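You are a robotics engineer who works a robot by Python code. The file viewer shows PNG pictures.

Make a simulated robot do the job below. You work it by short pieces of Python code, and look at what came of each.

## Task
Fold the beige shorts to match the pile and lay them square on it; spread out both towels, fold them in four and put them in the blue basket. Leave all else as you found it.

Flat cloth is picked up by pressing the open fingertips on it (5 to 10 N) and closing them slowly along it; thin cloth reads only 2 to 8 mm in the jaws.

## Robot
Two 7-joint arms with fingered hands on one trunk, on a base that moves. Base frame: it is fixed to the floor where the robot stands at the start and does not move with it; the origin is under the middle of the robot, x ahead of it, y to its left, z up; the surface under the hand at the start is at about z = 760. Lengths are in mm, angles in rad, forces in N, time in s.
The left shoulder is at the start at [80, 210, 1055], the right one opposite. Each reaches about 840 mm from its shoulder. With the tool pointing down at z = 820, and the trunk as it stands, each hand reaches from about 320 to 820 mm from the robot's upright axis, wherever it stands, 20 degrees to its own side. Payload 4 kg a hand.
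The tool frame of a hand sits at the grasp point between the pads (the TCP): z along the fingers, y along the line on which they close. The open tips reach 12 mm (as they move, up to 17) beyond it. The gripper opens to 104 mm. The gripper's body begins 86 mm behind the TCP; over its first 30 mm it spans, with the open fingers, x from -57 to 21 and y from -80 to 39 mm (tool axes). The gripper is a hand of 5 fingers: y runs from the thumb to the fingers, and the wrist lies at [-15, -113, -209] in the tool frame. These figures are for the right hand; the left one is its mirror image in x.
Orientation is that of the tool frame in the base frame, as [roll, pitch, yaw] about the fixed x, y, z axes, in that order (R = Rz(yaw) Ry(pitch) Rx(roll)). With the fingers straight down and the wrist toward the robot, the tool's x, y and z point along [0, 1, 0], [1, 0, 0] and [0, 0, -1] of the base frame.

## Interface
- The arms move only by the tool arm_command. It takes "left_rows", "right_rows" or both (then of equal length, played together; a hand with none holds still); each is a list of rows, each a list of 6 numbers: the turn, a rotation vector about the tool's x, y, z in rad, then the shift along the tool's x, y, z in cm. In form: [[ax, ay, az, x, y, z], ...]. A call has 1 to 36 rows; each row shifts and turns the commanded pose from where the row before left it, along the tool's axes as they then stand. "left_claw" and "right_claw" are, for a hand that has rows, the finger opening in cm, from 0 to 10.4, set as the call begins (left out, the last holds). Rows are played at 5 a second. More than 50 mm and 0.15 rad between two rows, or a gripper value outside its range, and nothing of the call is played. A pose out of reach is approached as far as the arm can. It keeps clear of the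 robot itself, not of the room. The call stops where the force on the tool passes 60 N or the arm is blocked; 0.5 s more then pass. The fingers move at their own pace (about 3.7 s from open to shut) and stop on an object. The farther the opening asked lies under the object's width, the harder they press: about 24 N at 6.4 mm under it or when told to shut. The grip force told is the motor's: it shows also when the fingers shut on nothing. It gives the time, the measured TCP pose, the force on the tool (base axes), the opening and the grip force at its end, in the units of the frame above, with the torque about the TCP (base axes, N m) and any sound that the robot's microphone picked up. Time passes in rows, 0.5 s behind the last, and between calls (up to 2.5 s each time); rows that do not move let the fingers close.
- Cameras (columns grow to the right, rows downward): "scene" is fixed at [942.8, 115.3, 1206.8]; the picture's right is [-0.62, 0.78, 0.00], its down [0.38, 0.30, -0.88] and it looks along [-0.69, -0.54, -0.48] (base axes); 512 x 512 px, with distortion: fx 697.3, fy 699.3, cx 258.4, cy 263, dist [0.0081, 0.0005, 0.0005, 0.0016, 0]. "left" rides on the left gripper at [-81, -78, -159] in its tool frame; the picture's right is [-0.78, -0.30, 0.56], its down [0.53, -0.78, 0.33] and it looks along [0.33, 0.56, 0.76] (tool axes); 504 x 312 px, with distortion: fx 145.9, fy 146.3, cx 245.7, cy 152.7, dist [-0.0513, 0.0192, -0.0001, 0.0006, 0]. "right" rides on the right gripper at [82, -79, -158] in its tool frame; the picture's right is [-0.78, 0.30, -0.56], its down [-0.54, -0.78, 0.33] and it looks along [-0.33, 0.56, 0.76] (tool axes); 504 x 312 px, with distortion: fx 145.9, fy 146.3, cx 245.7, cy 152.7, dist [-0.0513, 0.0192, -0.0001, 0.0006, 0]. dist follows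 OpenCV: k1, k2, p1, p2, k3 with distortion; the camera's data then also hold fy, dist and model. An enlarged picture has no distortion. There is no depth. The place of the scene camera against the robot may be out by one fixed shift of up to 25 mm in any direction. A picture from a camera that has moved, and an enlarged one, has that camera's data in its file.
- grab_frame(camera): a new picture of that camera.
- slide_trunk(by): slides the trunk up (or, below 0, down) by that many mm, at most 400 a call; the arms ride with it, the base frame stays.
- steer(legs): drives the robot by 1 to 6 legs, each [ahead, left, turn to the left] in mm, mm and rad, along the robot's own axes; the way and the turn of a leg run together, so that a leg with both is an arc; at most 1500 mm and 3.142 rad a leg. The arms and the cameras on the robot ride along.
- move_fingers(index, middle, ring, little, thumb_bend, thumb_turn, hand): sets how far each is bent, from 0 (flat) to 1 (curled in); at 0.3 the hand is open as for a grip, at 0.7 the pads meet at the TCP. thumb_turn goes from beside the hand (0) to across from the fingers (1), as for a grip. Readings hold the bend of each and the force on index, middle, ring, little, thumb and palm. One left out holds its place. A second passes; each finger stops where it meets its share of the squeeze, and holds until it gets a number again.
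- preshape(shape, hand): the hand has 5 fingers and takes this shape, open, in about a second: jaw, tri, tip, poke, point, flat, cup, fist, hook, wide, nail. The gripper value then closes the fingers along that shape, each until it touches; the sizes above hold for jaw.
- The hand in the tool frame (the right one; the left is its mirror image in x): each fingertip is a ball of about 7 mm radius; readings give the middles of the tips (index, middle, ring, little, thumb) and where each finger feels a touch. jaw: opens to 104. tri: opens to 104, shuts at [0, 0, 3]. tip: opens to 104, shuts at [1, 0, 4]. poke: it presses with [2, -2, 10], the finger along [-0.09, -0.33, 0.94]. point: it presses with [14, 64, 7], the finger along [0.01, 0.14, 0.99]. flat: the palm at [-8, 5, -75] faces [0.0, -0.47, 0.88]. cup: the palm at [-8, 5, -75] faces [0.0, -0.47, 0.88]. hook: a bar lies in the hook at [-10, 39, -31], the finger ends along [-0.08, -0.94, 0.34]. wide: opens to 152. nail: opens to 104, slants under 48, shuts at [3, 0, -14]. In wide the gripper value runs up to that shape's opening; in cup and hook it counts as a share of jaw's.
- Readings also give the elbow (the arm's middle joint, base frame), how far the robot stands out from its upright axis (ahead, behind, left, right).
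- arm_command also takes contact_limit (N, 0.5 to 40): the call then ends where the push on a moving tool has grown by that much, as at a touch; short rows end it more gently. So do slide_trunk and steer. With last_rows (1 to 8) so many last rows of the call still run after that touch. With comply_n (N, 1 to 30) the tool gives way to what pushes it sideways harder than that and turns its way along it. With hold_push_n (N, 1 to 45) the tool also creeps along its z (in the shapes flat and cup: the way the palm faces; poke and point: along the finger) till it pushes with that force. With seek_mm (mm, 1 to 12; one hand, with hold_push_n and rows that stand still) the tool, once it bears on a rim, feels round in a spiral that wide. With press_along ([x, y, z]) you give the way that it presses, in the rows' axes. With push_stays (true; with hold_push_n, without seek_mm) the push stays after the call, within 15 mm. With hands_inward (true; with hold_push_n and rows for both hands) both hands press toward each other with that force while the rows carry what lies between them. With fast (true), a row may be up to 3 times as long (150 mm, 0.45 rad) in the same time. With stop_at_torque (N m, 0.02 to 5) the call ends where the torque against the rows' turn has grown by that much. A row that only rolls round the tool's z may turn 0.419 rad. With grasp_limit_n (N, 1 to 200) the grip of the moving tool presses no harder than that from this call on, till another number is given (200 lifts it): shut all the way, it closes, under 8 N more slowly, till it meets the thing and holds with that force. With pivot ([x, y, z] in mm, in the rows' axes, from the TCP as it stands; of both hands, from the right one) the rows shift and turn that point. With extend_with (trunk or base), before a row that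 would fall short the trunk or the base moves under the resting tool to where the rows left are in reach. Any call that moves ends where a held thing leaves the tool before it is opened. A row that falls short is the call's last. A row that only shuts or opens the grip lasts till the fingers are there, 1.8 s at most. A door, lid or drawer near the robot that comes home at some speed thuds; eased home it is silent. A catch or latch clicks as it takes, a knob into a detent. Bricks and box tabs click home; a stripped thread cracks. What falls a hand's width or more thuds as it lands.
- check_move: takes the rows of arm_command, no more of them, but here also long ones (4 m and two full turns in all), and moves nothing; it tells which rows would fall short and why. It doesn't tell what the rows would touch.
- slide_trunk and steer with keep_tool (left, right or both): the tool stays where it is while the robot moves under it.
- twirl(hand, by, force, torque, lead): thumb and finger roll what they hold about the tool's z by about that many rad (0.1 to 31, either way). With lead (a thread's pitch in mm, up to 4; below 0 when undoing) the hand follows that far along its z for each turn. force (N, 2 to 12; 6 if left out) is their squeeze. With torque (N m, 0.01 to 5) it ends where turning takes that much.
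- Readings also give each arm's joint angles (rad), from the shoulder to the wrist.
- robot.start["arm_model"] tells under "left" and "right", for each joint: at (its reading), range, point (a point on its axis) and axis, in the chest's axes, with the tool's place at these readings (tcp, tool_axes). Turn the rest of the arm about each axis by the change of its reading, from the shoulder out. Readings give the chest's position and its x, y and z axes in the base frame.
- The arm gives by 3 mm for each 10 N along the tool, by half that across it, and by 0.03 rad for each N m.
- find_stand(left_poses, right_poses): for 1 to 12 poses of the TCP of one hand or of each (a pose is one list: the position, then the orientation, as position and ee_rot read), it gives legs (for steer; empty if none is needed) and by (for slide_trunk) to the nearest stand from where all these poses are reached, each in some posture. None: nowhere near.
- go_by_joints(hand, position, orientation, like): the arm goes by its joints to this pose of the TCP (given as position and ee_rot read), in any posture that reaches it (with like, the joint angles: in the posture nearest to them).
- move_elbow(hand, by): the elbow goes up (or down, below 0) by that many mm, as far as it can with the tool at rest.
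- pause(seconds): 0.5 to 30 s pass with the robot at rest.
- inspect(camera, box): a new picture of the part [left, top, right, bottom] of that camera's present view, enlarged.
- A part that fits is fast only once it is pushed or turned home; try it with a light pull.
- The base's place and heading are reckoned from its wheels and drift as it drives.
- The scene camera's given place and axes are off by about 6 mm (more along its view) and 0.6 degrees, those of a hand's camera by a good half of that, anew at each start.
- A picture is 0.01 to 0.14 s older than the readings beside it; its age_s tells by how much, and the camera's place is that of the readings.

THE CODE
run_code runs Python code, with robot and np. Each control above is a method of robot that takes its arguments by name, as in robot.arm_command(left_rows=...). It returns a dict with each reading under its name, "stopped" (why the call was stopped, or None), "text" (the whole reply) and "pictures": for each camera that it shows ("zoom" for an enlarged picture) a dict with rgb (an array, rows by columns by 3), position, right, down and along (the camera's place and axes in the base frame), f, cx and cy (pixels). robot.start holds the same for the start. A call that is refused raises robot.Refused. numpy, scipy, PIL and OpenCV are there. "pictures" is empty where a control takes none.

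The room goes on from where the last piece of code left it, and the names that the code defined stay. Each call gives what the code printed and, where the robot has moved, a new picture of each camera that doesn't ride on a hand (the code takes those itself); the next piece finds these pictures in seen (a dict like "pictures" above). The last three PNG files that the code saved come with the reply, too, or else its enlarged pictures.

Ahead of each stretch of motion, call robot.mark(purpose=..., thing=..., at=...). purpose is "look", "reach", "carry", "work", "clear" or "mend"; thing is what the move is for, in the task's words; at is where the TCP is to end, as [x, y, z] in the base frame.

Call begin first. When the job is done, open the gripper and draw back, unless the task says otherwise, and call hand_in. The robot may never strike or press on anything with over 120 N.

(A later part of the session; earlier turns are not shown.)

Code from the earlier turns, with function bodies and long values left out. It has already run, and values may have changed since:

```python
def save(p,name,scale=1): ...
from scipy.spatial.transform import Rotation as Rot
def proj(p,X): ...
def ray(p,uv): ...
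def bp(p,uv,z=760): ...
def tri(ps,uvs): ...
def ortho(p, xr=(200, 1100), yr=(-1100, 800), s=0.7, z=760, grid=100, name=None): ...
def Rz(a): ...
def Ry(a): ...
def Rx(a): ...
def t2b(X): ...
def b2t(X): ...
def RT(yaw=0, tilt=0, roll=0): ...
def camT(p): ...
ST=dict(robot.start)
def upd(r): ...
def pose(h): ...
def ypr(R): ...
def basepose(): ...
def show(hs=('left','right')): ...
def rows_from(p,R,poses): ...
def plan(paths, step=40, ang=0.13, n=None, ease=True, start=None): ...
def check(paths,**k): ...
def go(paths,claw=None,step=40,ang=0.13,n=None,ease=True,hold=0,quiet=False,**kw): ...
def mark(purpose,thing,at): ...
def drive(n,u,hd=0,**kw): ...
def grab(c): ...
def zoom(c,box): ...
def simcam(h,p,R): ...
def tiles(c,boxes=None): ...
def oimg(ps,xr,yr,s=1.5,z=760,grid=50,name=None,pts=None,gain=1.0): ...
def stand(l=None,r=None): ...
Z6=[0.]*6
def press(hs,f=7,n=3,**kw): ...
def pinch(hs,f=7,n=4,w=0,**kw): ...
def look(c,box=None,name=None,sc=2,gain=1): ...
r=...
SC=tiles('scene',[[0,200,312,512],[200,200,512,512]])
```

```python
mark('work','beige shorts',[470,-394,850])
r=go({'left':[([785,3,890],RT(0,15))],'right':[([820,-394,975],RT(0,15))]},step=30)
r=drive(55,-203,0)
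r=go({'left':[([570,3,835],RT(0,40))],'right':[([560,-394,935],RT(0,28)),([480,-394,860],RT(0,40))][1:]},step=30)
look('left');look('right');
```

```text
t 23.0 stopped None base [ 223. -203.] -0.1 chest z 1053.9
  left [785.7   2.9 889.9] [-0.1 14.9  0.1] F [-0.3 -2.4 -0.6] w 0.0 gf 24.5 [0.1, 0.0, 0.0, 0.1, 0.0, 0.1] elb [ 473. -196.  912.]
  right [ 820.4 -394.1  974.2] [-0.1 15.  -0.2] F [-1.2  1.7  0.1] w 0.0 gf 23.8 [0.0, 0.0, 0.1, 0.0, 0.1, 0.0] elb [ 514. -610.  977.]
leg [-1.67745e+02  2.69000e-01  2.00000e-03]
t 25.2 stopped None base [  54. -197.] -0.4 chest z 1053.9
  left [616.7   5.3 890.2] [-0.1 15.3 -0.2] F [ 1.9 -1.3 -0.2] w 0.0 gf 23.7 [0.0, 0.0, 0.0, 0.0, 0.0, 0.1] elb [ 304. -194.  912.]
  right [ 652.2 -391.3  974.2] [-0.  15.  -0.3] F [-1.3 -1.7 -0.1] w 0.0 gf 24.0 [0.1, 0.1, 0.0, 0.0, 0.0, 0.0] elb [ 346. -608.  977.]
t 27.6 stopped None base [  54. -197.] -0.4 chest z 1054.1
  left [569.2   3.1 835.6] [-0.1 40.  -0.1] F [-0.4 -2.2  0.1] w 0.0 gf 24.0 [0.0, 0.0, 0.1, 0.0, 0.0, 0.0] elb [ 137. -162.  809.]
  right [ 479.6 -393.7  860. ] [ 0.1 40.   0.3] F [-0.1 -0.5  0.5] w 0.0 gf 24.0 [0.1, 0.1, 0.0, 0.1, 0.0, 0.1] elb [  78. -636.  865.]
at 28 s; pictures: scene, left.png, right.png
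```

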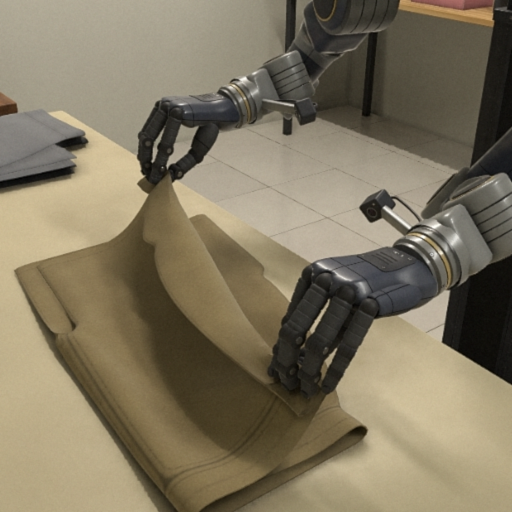

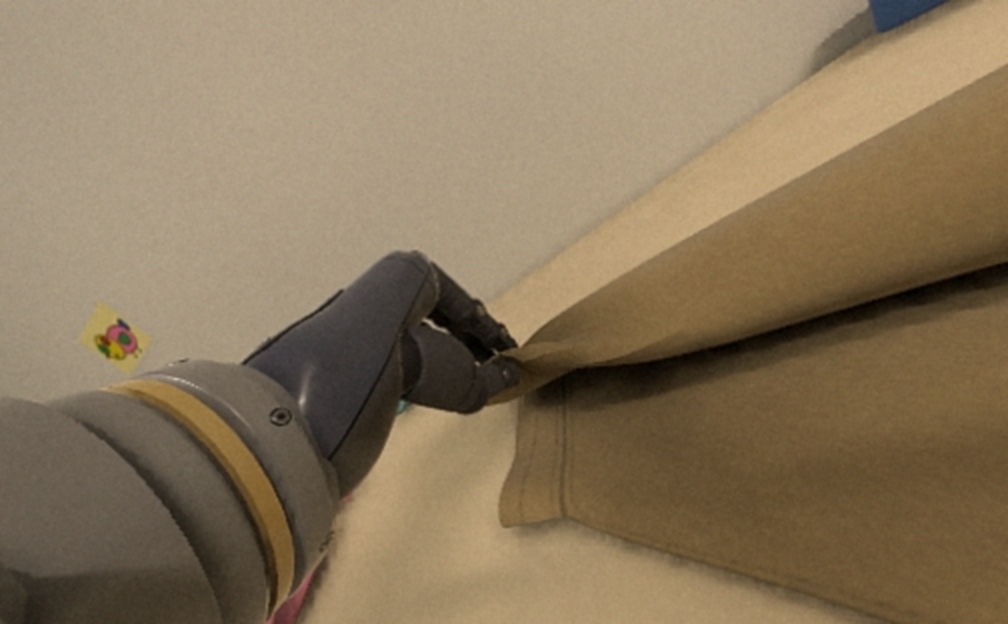

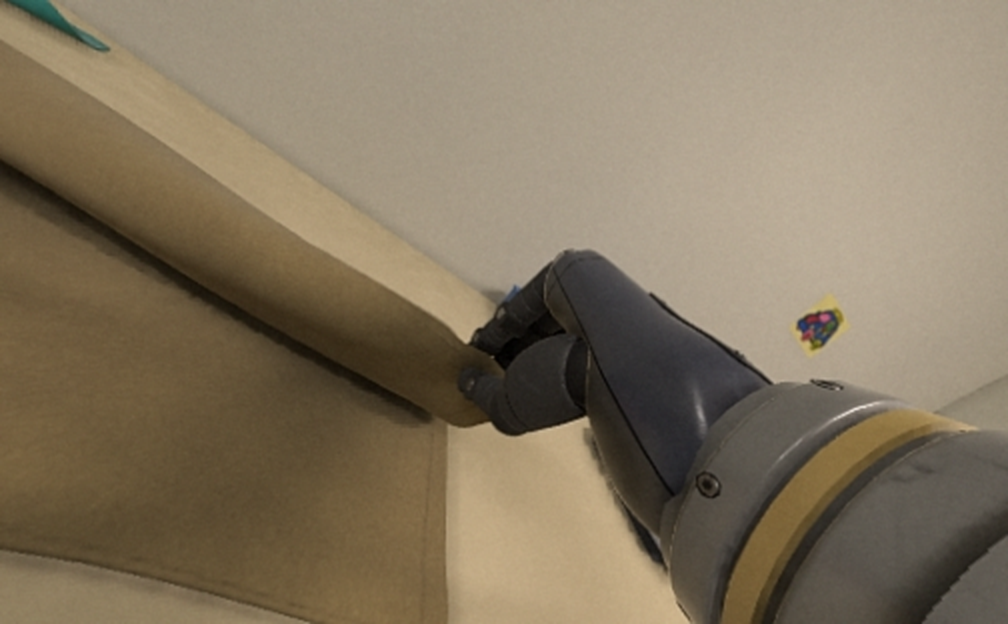

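```python
look('scene',[110,140,230,260],'a.png',1.6,1.3);look('scene',[230,320,390,480],'b.png',1.6,1.3);
SC=tiles('scene',[[0,200,312,512],[200,200,512,512]])
oimg(SC,(300,900),(-550,150),s=1.5,z=766,name='c.png');
```

```text
at 28 s; pictures: a.png, b.png, c.png
```

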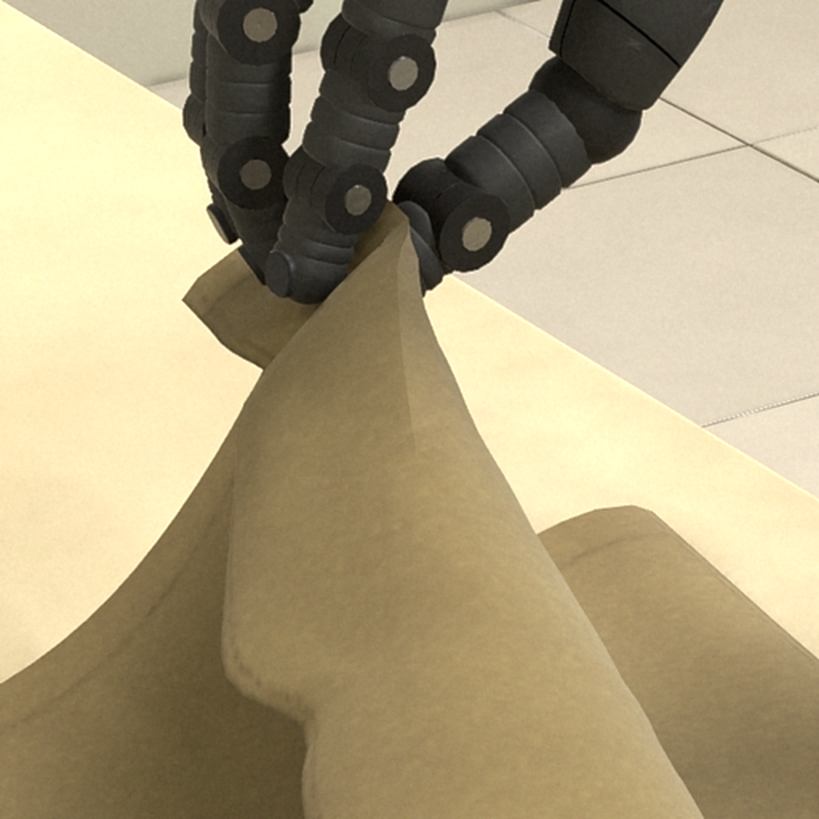

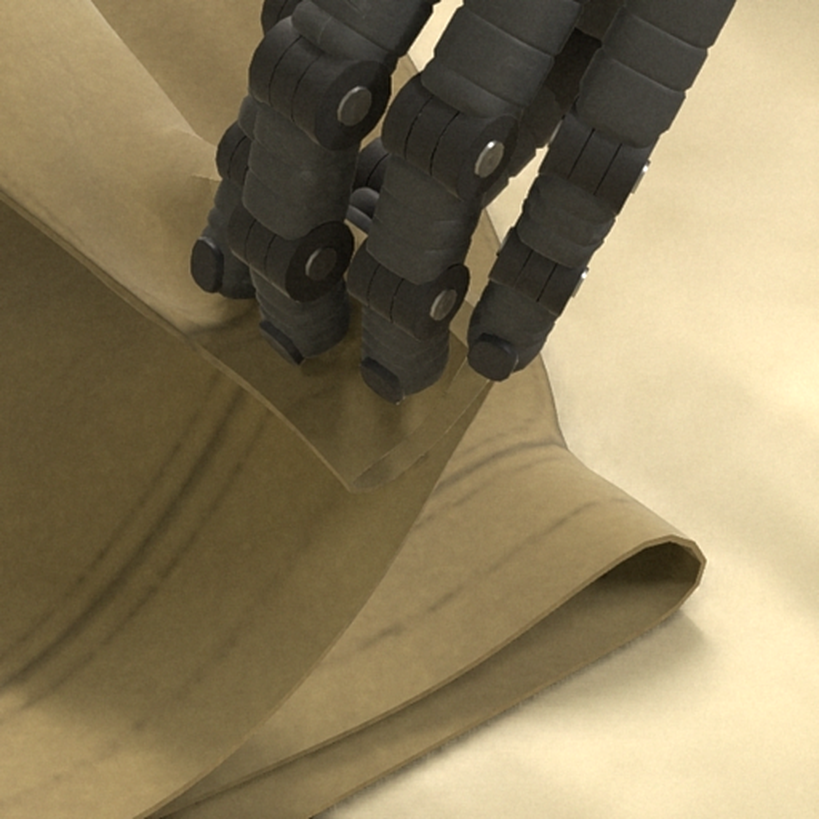

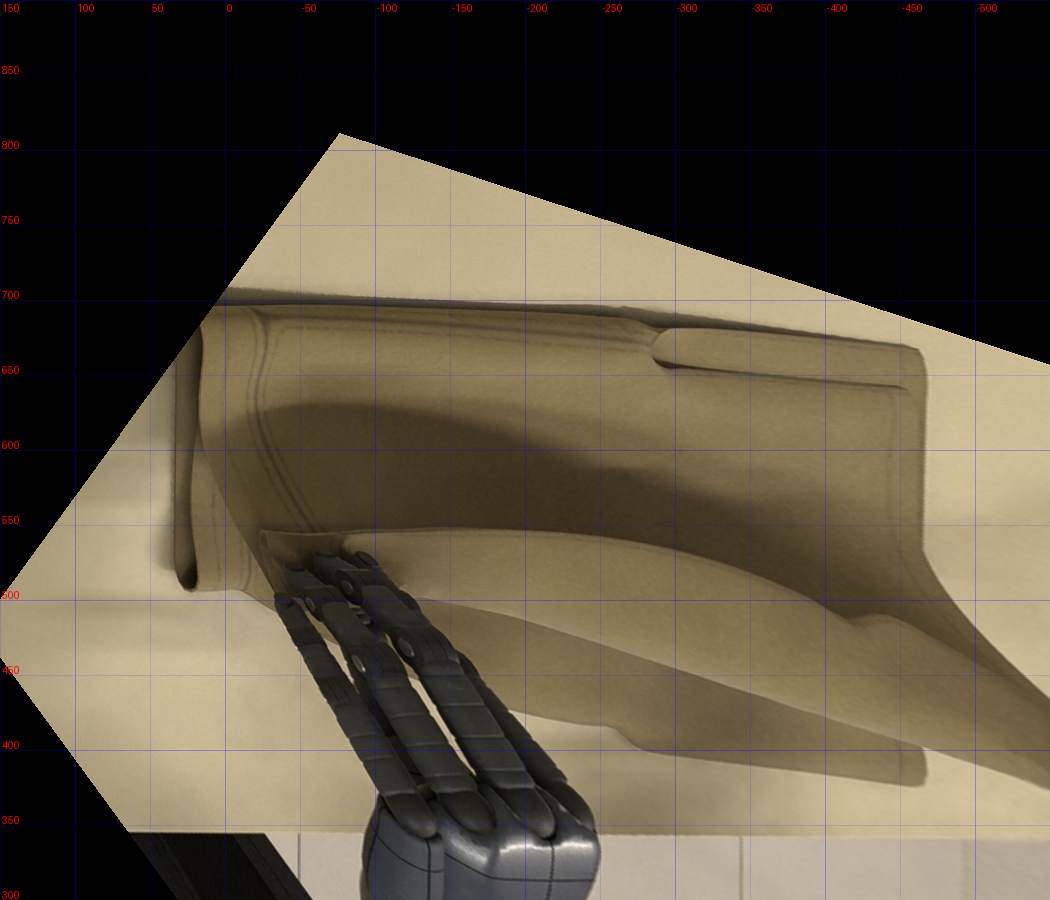

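```python
mark('work','beige shorts',[415,-394,792])
pth={'left':[([553,3,794],RT(0,45))],'right':[([415,-394,792],RT(0,45))]}
check(pth)
r=go(pth,step=20)
look('scene',[100,150,420,470],'a.png',1.6,1.2);
```

```text
4 rows: right hand would fall short: row 2, 3, 4 (row 2: joint 3 at its end (1 is at the shoulder); short by 7.0 mm and 0.0 rad; another posture of the arm reaches the last pose; with extend_with the robot looks for a place from which the rows are in reach)
left fingertips at the last pose, as now bent (base frame): [[539.0, -154.0, 793.0], [544.0, -137.0, 793.0], [542.0, -118.0, 793.0], [539.0, -102.0, 803.0], [528.0, -145.0, 783.0]]
right fingertips at the last pose, as now bent (base frame): [[300.0, -486.0, 791.0], [292.0, -504.0, 789.0], [287.0, -517.0, 791.0], [275.0, -530.0, 802.0], [287.0, -487.0, 781.0]]
t 28.7 stopped None base [  54. -197.] -0.3 chest z 1053.8
  left [561.5   3.1 813.4] [ 0.1 42.6  0.2] F [ 0.3 -2.   0.8] w 0.0 gf 24.5 [0.0, 0.0, 0.0, 0.1, 0.0, 0.0] elb [ 107. -160.  809.]
  right [ 450.6 -393.7  828.8] [ 0.  42.1 -0. ] F [-0.3  2.3 -1.9] w 0.0 gf 23.8 [0.0, 0.0, 0.0, 0.0, 0.1, 0.0] elb [  65. -663.  908.]
at 29 s; pictures: scene, a.png
```

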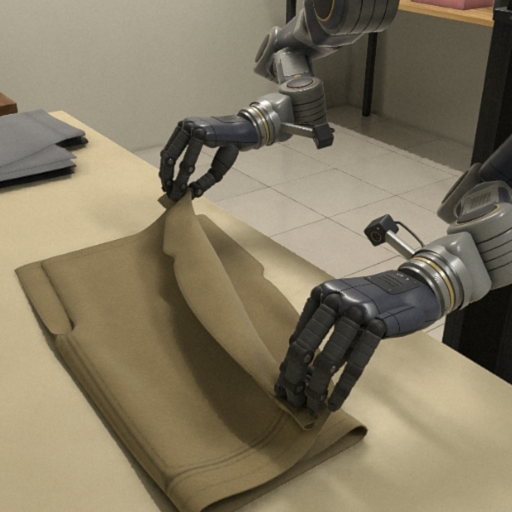

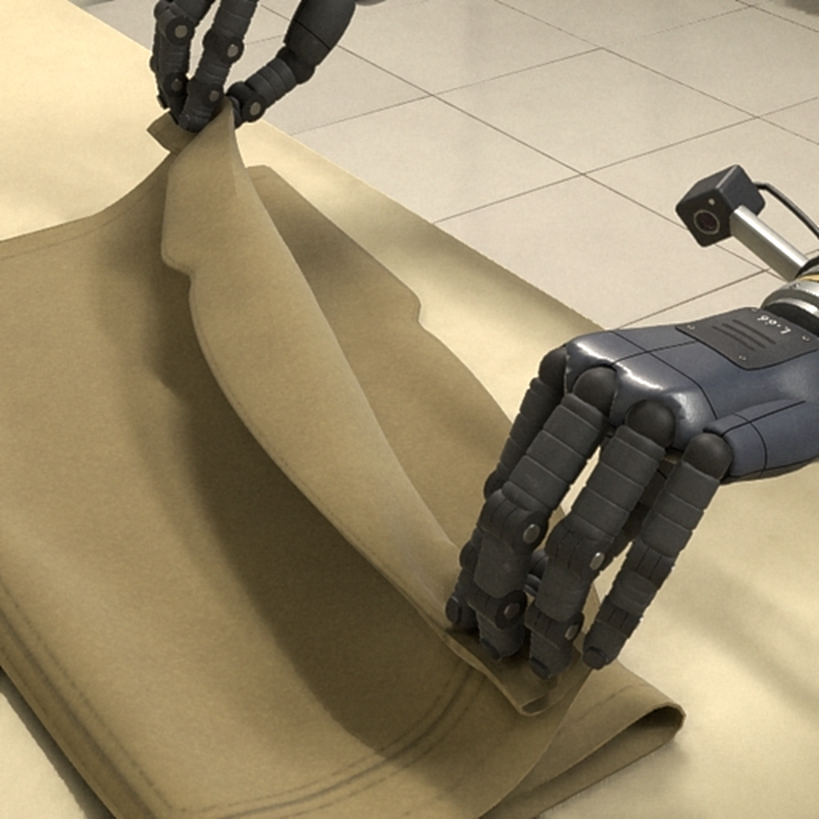

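```python
def ok(paths,**k):
    rows=plan(paths,**k); r=robot.check_move(**{h+'_rows':v[:36] for h,v in rows.items()})
    good='every row is in reach' in r['text'].split('\n')[0] and 'short' not in r['text']
    return good,r['text'].split('fingertips')[0]
_go=go
def go(paths,claw=None,step=40,ang=0.13,n=None,ease=True,hold=0,quiet=False,force=False,**kw):
    g,t=ok(paths,step=step,ang=ang,n=n,ease=ease)
    if not g and not force: raise RuntimeError('NOT MOVED: '+t)
    return _go(paths,claw,step,ang,n,ease,hold,quiet,**kw)
print(ST['right_joint angles'])
for t in (38,33,28,22):
    print(t,ok({'left':[([555,3,802],RT(0,45))],'right':[([420,-394,802],RT(0,t))]},step=20))
```

```text
[1.785, 1.007, -2.562, 2.431, -0.899, -0.984, 1.511]
38 (False, 'right hand would fall short: row 1, 2, 3, 4 (row 1: joint 3 at its end (1 is at the shoulder); short by 3.0 mm and 0.0 rad; another posture of the arm reaches the last pose; with extend_with the robot looks for a place from which the rows are in reach)\nleft ')
33 (False, 'right hand would fall short: row 2, 3, 4 (row 2: joint 3 at its end (1 is at the shoulder); short by 9.0 mm and 0.035 rad; another posture of the arm reaches the last pose; with extend_with the robot looks for a place from which the rows are in reach)\nleft ')
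28 (True, 'every row is in reach\nleft ')
22 (False, "right hand would fall short: row 3, 4 (row 3: the arm would meet the robot's body; short by 4.0 mm and 0.035 rad; the last pose is in reach with the trunk moved by 50.0 mm; with extend_with the robot looks for a place from which the rows are in reach)\nleft ")
at 29 s; pictures: scene
```

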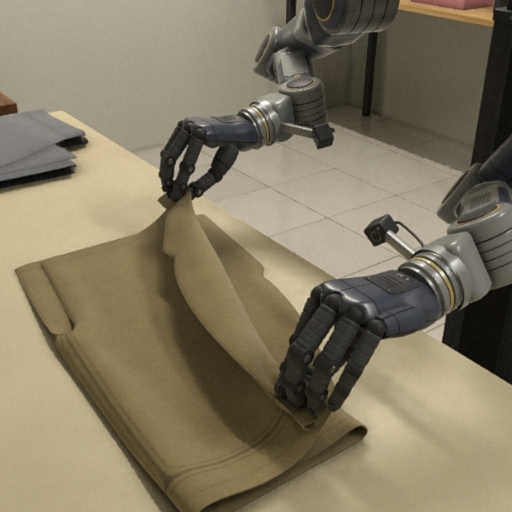

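```python
mark('work','beige shorts',[420,-394,802])
r=go({'left':[([555,3,802],RT(0,45))],'right':[([420,-394,802],RT(0,28))]},step=20)
mark('clear','beige shorts',[450,-410,900])
r=upd(robot.arm_command(left_rows=[Z6]*3,right_rows=[Z6]*3,left_claw=3.5,right_claw=3.5)); show()
look('scene',[100,150,420,470],'a.png',1.6,1.2);
print(ok({'left':[([555,10,850],RT(0,35)),([560,20,920],RT(0,15))],'right':[([425,-400,850],RT(0,25)),([450,-410,920],RT(0,10))]},step=25))
```

```text
t 30.0 stopped None base [  54. -197.] -0.3 chest z 1053.1
  left [554.6   1.7 802.8] [-0.1 44.8 -0.3] F [-0.2 -3.7  0.5] w 0.0 gf 23.8 [0.1, 0.0, 0.0, 0.0, 0.0, 0.0] elb [ 104. -178.  822.]
  right [ 420.  -393.5  802.8] [ 0.1 28.4 -0.1] F [ 1.1  3.4 -1.8] w 0.0 gf 23.8 [0.1, 0.0, 0.0, 0.0, 0.1, 0.0] elb [ 124. -692.  952.]
t 31.4 stopped None base [  54. -197.] -0.3 chest z 1053.2
  left [554.4   3.  802.5] [-0.  44.9 -0.1] F [1.4 0.1 1.2] w 35.8 gf 0.1 [0.1, 0.0, 0.0, 0.1, 0.1, 0.0] elb [ 104. -178.  822.]
  right [ 419.8 -394.4  803.1] [ 0.  28.3 -0.1] F [ 0.4 -0.6 -1.1] w 34.7 gf 0.2 [0.0, 0.1, 0.0, 0.0, 0.1, 0.0] elb [ 122. -692.  953.]
(False, "right hand would fall short: row 1, 2, 3, 4, 5, 6 (row 1: the arm would meet the robot's body; short by 12.0 mm and 0.017 rad; another posture of the arm reaches the last pose; with extend_with the robot looks for a place from which the rows are in reach)\nleft ")
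at 32 s; pictures: scene, a.png
```

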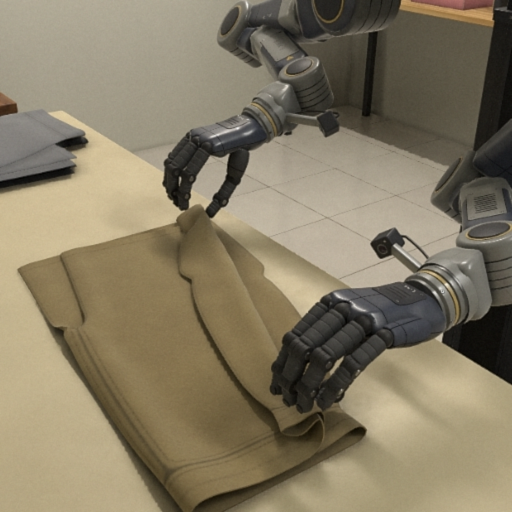

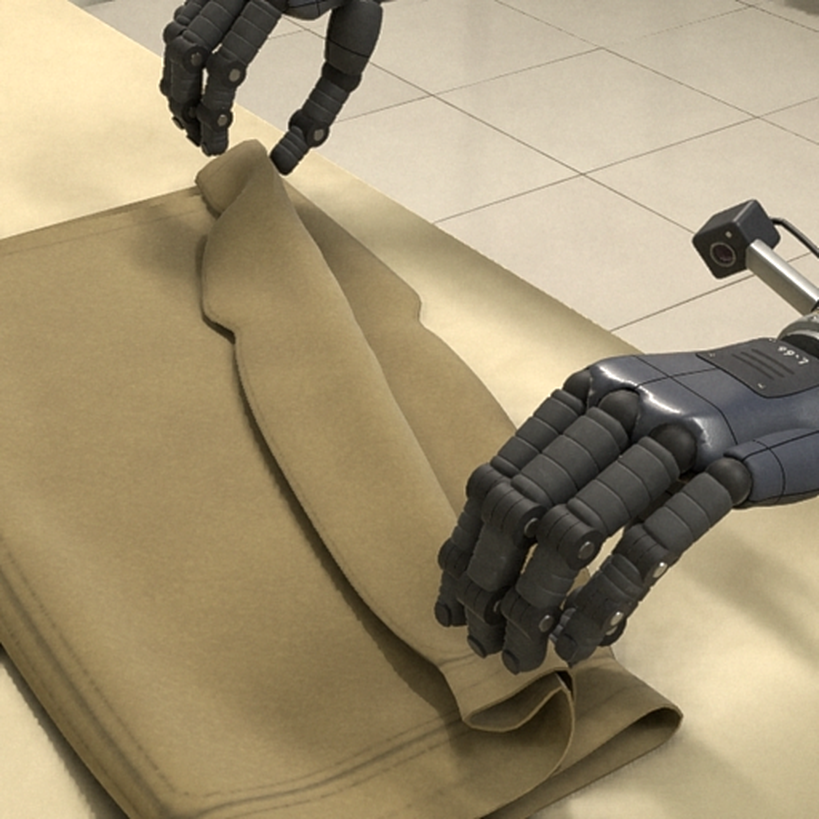

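```python
mark('clear','beige shorts',[420,-394,900])
r=upd(robot.slide_trunk(by=100)); show()
SC=tiles('scene',[[0,200,312,512],[150,200,462,512]])
oimg(SC,(300,900),(-550,150),s=1.5,z=768,name='c.png');
look('scene',[100,150,420,470],'a.png',1.6,1.2);
```

```text
t 33.3 stopped None base [  54. -197.] -0.3 chest z 1154.2
  left [555.1   2.7 902. ] [-0.  44.8 -0.1] F [-1.2 -1.8 -0.1] w 35.8 gf 0.1 [0.0, 0.1, 0.0, 0.1, 0.0, 0.1] elb [ 103. -177.  922.]
  right [ 420.1 -394.5  901.9] [ 0.1 28.2 -0.1] F [-0.9  0.   0.4] w 34.7 gf 0.1 [0.0, 0.1, 0.1, 0.1, 0.0, 0.1] elb [ 123. -693. 1054.]
at 33 s; pictures: scene, c.png, a.png
```

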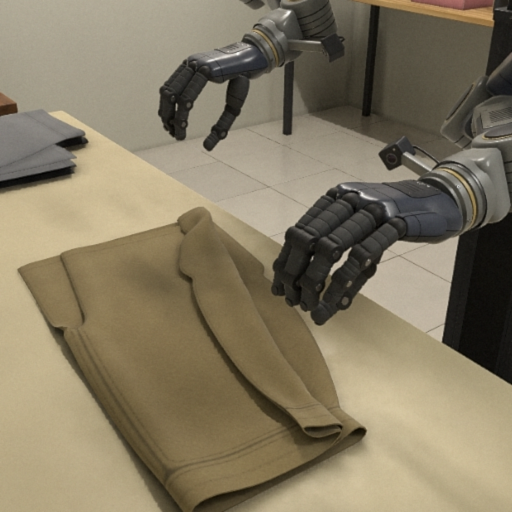

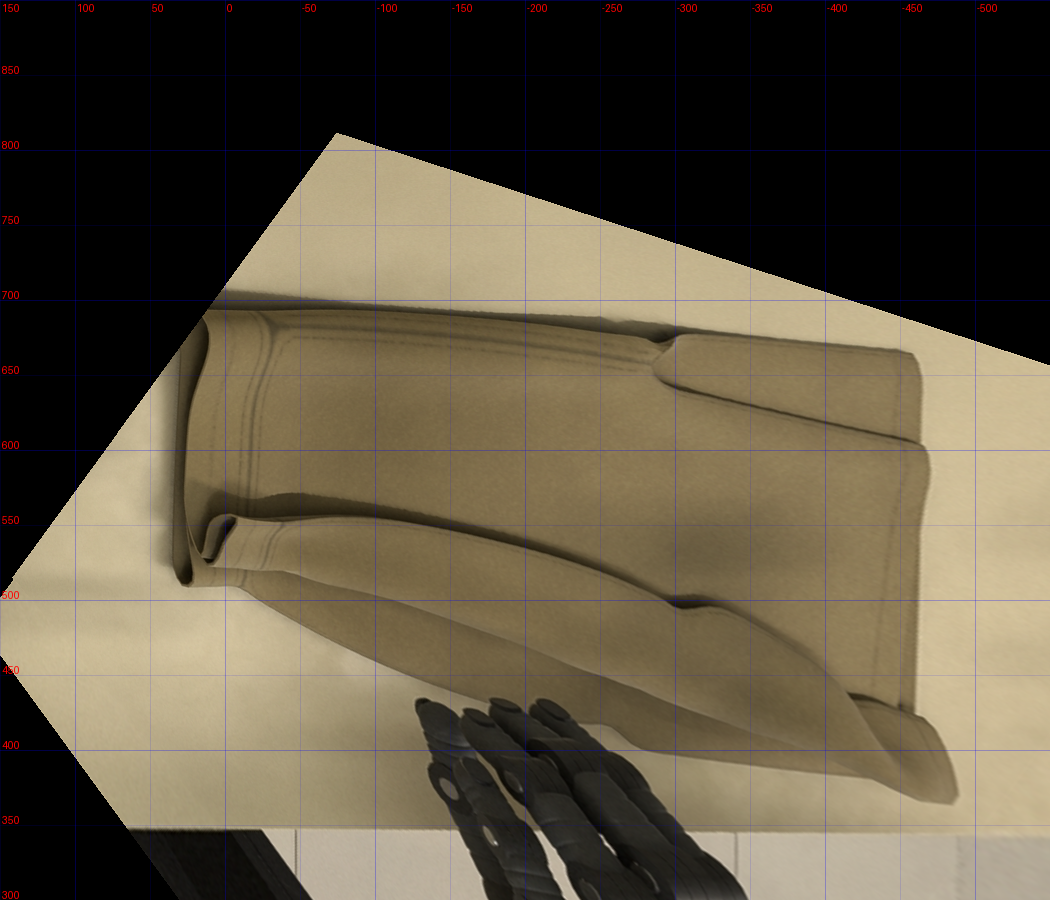

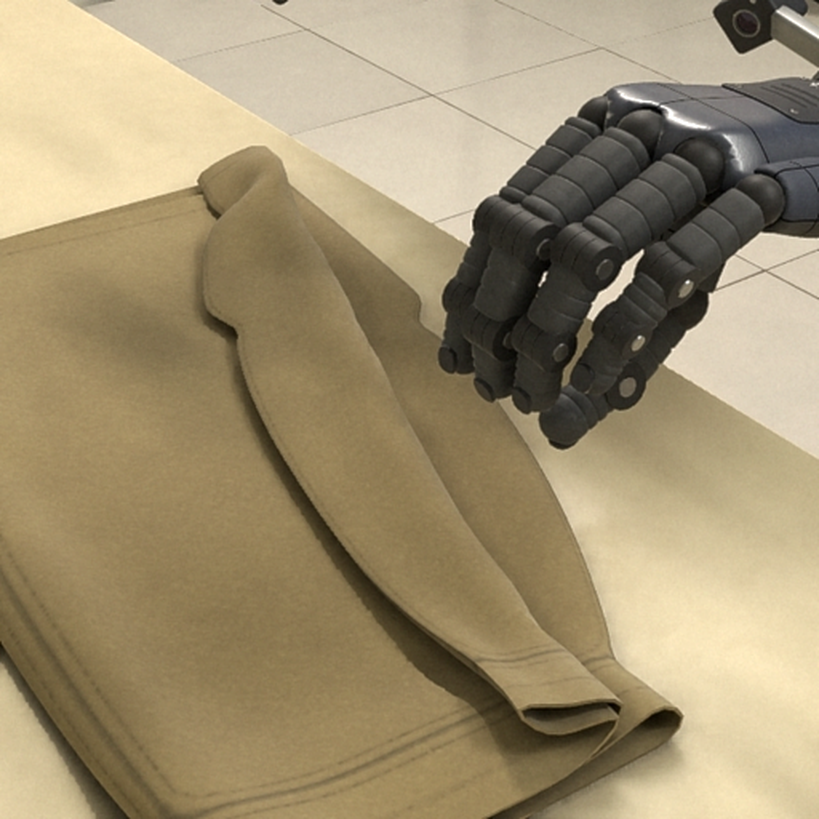

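```python
TL=tiles('left');TR=tiles('right')
oimg(TL,(300,900),(-550,150),s=1.5,z=768,name='a.png');
oimg(TR,(300,900),(-550,150),s=1.5,z=768,name='b.png');
look('scene',[150,180,280,310],'c.png',1.8,1.3);
print(TL[0]['position'],TR[0]['position'],SC[0]['position'])
```

```text
[387.2942287  -78.74516123 958.5       ] [ 276.0289127  -312.22115455 1003.8       ] [ 877.13525094  364.44855818 1206.8       ]
at 33 s; pictures: a.png, b.png, c.png
```

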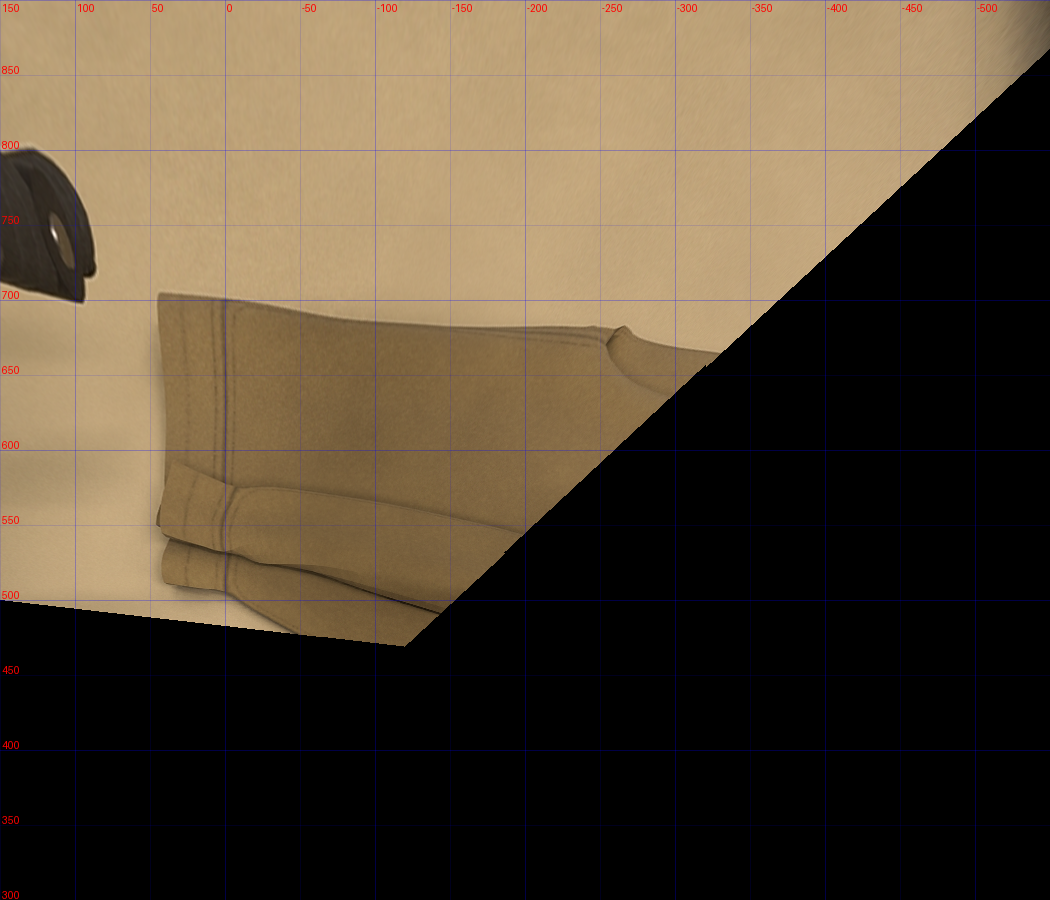

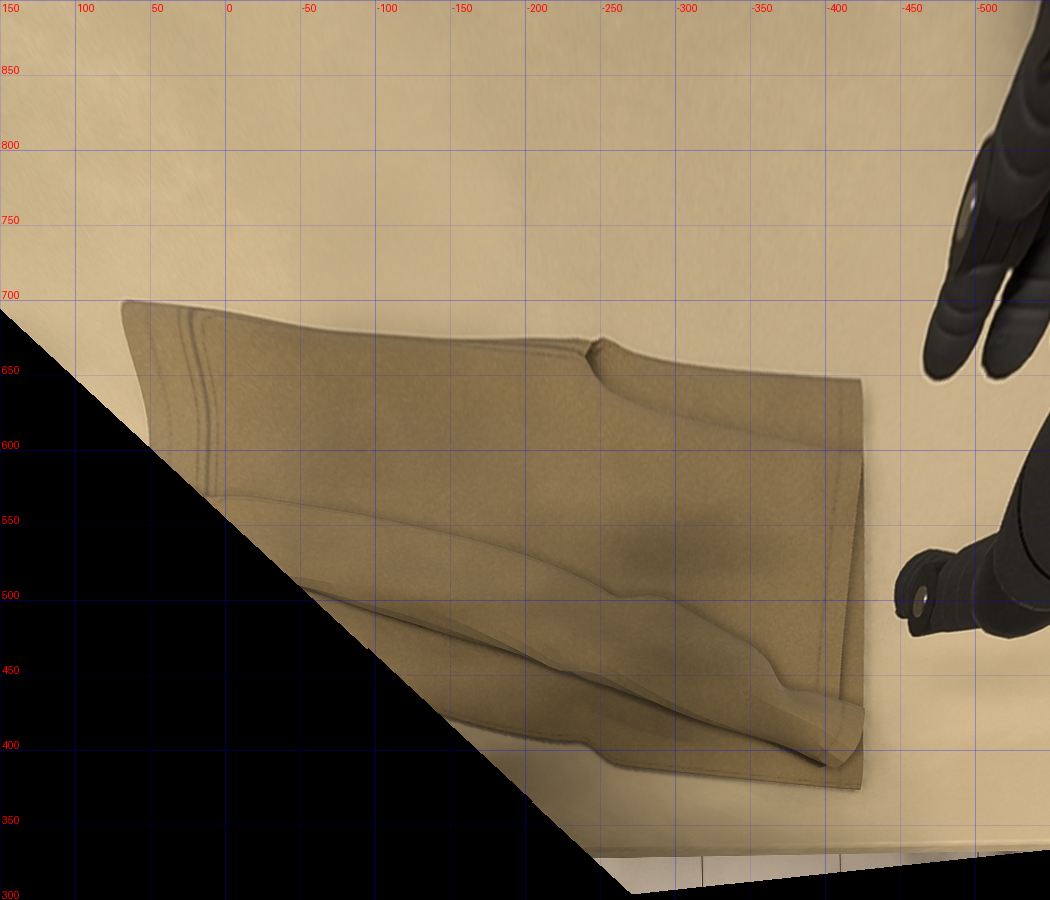

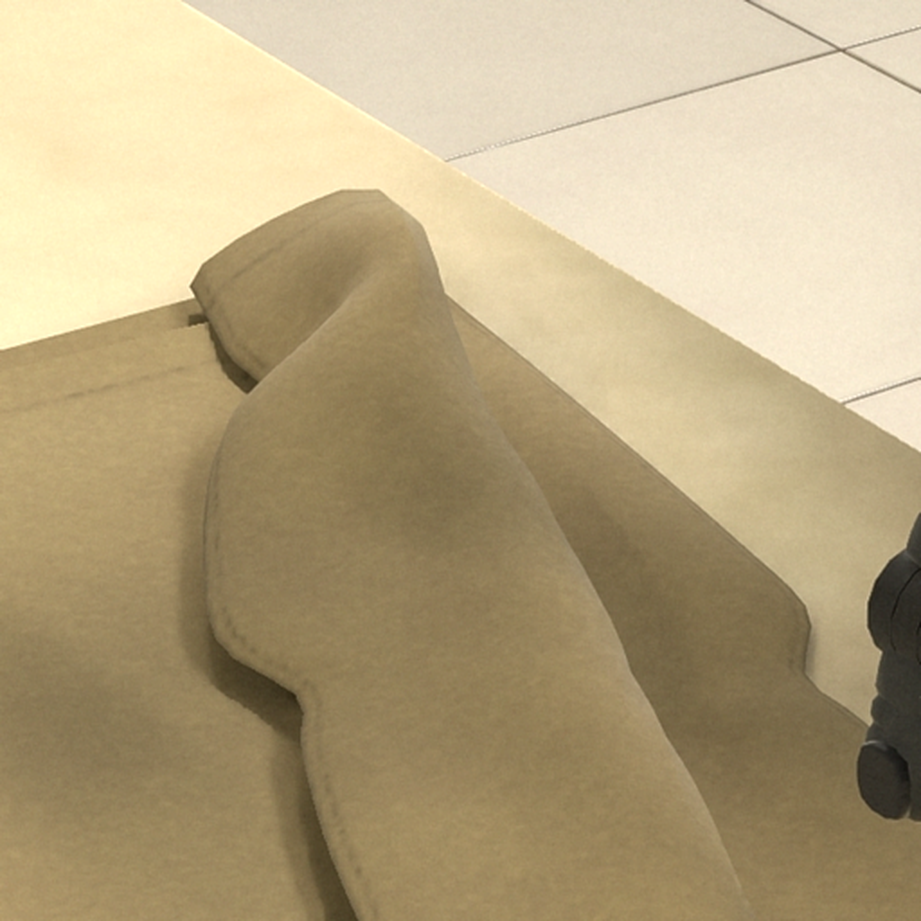

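```python
def seq(paths_list,**k):
    # check several legs in one go (coarse rows)
    hs=paths_list[0].keys(); rows={}
    for h in hs:
        W=[w for pl in paths_list for w in pl[h]]
        rows[h]=rows_from(*pose(h),W)
    r=robot.check_move(**{h+'_rows':v for h,v in rows.items()}); return r['text'].split('fingertips')[0]
print(ST['left_joint angles'],ST['right_joint angles'])
for ly,lt in ((0,-8),(-60,0),(-95,0)):
  print(ly,seq([{'left':[([560,-50,860],RT(ly,lt)),([535,-55,786],RT(ly,lt)),([420,-55,795],RT(ly,lt))],'right':[([500,-335,860],RT(60)),([500,-335,782],RT(60)),([370,-340,790],RT(60))]}]))
```

```text
[-1.656, 0.649, 2.182, 2.101, 0.716, -0.731, -1.248] [1.562, 1.178, -2.489, 2.51, -0.555, -1.185, 1.531]
0 right hand would fall short: row 1 (row 1: the arm would meet the robot's body; short by 35.0 mm and 0.367 rad; another posture of the arm reaches the last pose; with extend_with the robot looks for a place from which the rows are in reach)
left 
-60 right hand would fall short: row 1 (row 1: the arm would meet the robot's body; short by 33.0 mm and 0.349 rad; another posture of the arm reaches the last pose; with extend_with the robot looks for a place from which the rows are in reach)
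left 
-95 right hand would fall short: row 1 (row 1: the arm would meet the robot's body; short by 35.0 mm and 0.367 rad; another posture of the arm reaches the last pose; with extend_with the robot looks for a place from which the rows are in reach)
left
at 33 s; pictures: scene
```

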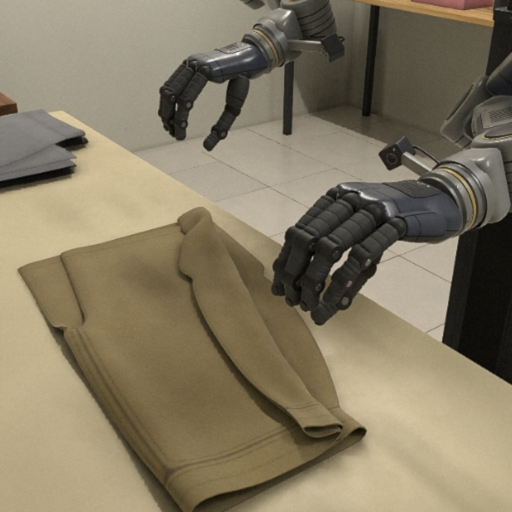

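```python
def shifted(pl,d): return {h:[(np.asarray(p,float)+d,R) for p,R in w] for h,w in pl.items()}
for back in (80,130,180):
 for ry in (0,35,60):
  pl={'left':[([600-back,0,900],RT(0,20)),([540,-55,850],RT(0,-8)),([535,-55,786],RT(0,-8)),([420,-55,795],RT(0,-8))],'right':[([520-back,-394,900],RT(0,20)),([500,-335,850],RT(ry)),([500,-335,782],RT(ry)),([370,-340,790],RT(ry))]}
  print(back,ry,seq([shifted(pl,[back,0,0])]))
```

```text
80 0 every row is in reach
left 
80 35 every row is in reach
left 
80 60 every row is in reach
left 
130 0 every row is in reach
left 
130 35 every row is in reach
left 
130 60 every row is in reach
left 
180 0 every row is in reach
left 
180 35 every row is in reach
left 
180 60 every row is in reach
left
at 33 s; pictures: scene
```

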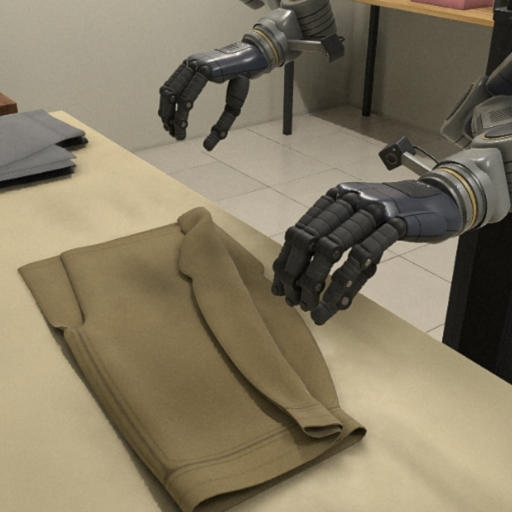

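```python
def FK(h,q):
    m=robot.start['arm_model'][h]; R=np.eye(3); t=np.zeros(3); pts=[]
    for i in range(7):
        pts.append(R@np.array(m['point'][i])+t)
        Ri=Rot.from_rotvec(np.array(m['axis'][i])/np.linalg.norm(m['axis'][i])*(q[i]-m['at'][i])).as_matrix(); c=np.array(m['point'][i])
        t=t+R@(c-Ri@c); R=R@Ri
    return R@np.array(m['tcp'])+t, R@np.array(m['tool_axes']).T, np.array(pts)
pre={'left':[([600,0,900],RT(0,20)),([542,-55,850],RT(0,-8))],'right':[([520,-394,900],RT(0,20)),([502,-335,850],RT(60))]}
sw={'left':[([535,-55,786],RT(0,-8)),([420,-55,795],RT(0,-8))],'right':[([500,-335,782],RT(60)),([370,-340,790],RT(60))]}
t=seq([pre,sw]); print(t)
mark('mend','beige shorts',[502,-335,850])
if 'short' in t:
    drive(-30,-197,0)
    pre['left'][0]=([540,-20,895],RT(0,20)); pre['right'][0]=([450,-385,900],RT(5,20))
    print(seq([pre,sw]))
r=go(pre,claw={'left':10.4,'right':10.4})
print(ST['left_joint angles'],ST['right_joint angles'])
TL=tiles('left');TR=tiles('right')
oimg(TL,(300,800),(-550,150),s=1.5,z=775,name='a.png');
oimg(TR,(300,800),(-550,150),s=1.5,z=775,name='b.png');
```

```text
every row is in reach
left 
t 36.8 stopped None base [  54. -197.] -0.3 chest z 1153.6
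  left [542.3 -54.6 850.7] [ 0.2 -7.8 -0.1] F [ 1.4 -0.8  2.3] w 98.6 gf 0.0 [0.0, 0.1, 0.0, 0.0, 0.1, 0.1] elb [ 234. -229. 1000.]
  right [ 502.  -334.7  850.7] [60.  -0.   0.3] F [ 1.   0.7 -1.3] w 98.3 gf 0.1 [0.0, 0.0, 0.1, 0.0, 0.1, 0.0] elb [ 294. -661. 1184.]
[-1.101, 1.04, 1.471, 1.84, -0.766, -1.377, -0.642] [0.939, 1.644, -1.99, 1.82, 1.765, -0.52, -0.34]
at 37 s; pictures: scene, a.png, b.png
```

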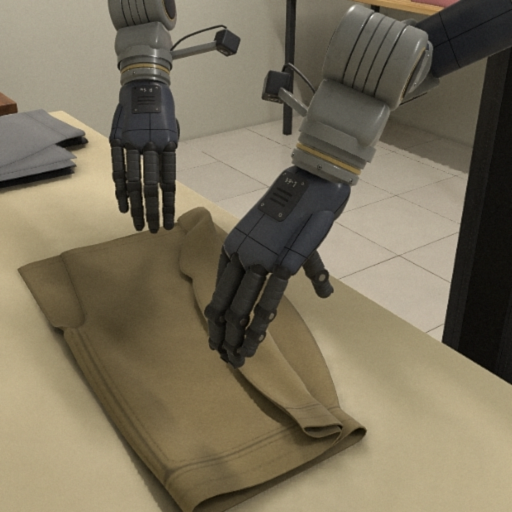

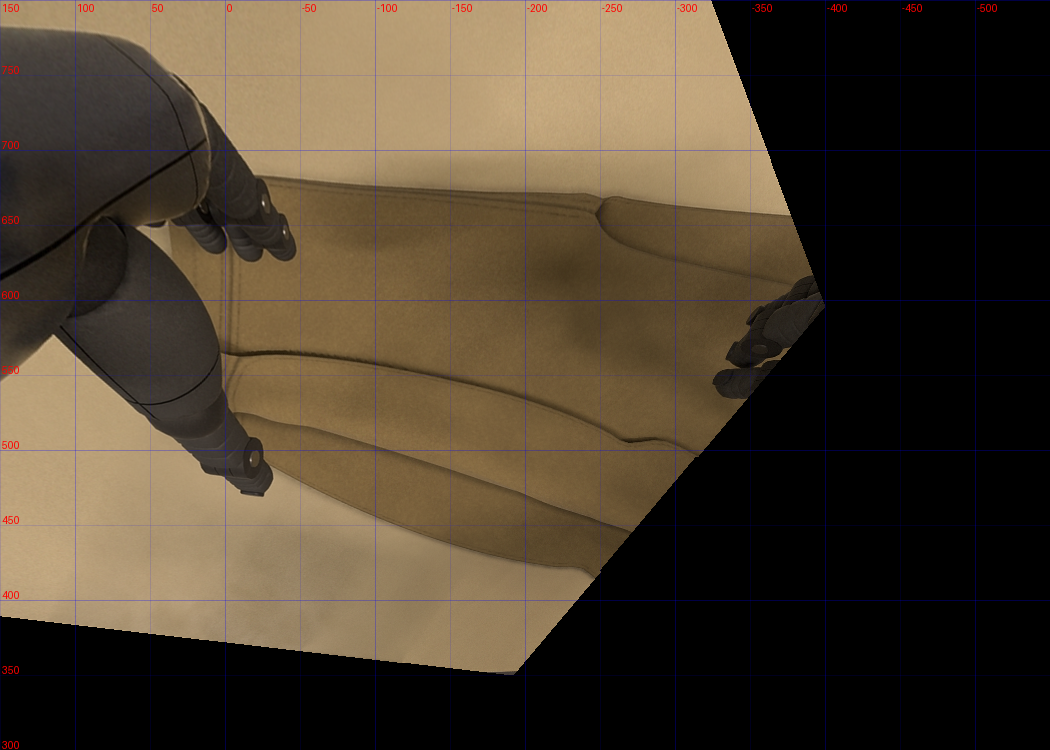

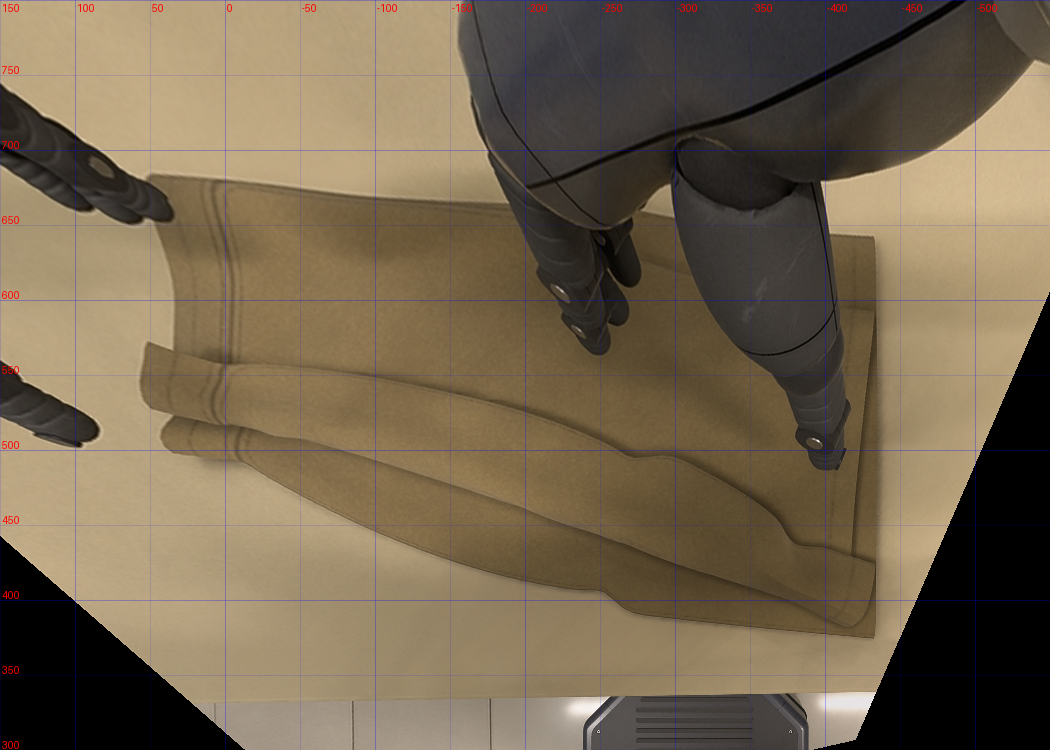

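```python
mark('mend','beige shorts',[372,-338,790])
r=go({'left':[([531,-50,790],RT(0,-8))],'right':[([499,-338,780],RT(60))]},step=30)
r=go({'left':[([490,-50,790],RT(0,-8)),([455,-50,794],RT(0,-8)),([425,-50,800],RT(0,-8))],'right':[([450,-338,780],RT(60)),([410,-338,783],RT(60)),([372,-338,790],RT(60))]},step=16)
look('scene',[100,150,420,470],'a.png',1.6,1.2);
TR=tiles('right');oimg(TR,(250,800),(-550,150),s=1.5,z=770,name='b.png');
```

```text
t 37.9 stopped None base [  54. -197.] -0.4 chest z 1154.1
  left [531.  -50.3 790. ] [-0.4 -7.9  0. ] F [ 2.5 -1.  -0.4] w 98.6 gf 0.0 [0.0, 0.0, 0.0, 0.1, 0.0, 0.0] elb [ 210. -217.  972.]
  right [ 498.8 -338.2  779.2] [60.   0.  -0.1] F [-2.6  0.5  0.8] w 98.3 gf 0.0 [0.0, 0.0, 0.0, 0.0, 0.0, 0.0] elb [ 305. -656. 1143.]
t 40.3 stopped None base [  54. -197.] -0.3 chest z 1153.9
  left [424.9 -49.7 800.1] [ 0.2 -7.8  0.1] F [ 0.3 -3.1 -0.9] w 98.6 gf 0.1 [0.0, 0.0, 0.0, 0.0, 0.0, 0.1] elb [ 114. -227.  972.]
  right [ 371.6 -337.6  790.4] [60.  0.  0.] F [0.9 0.5 0.3] w 98.3 gf 0.0 [0.1, 0.0, 0.1, 0.0, 0.0, 0.0] elb [ 221. -695. 1124.]
at 40 s; pictures: scene, a.png, b.png
```

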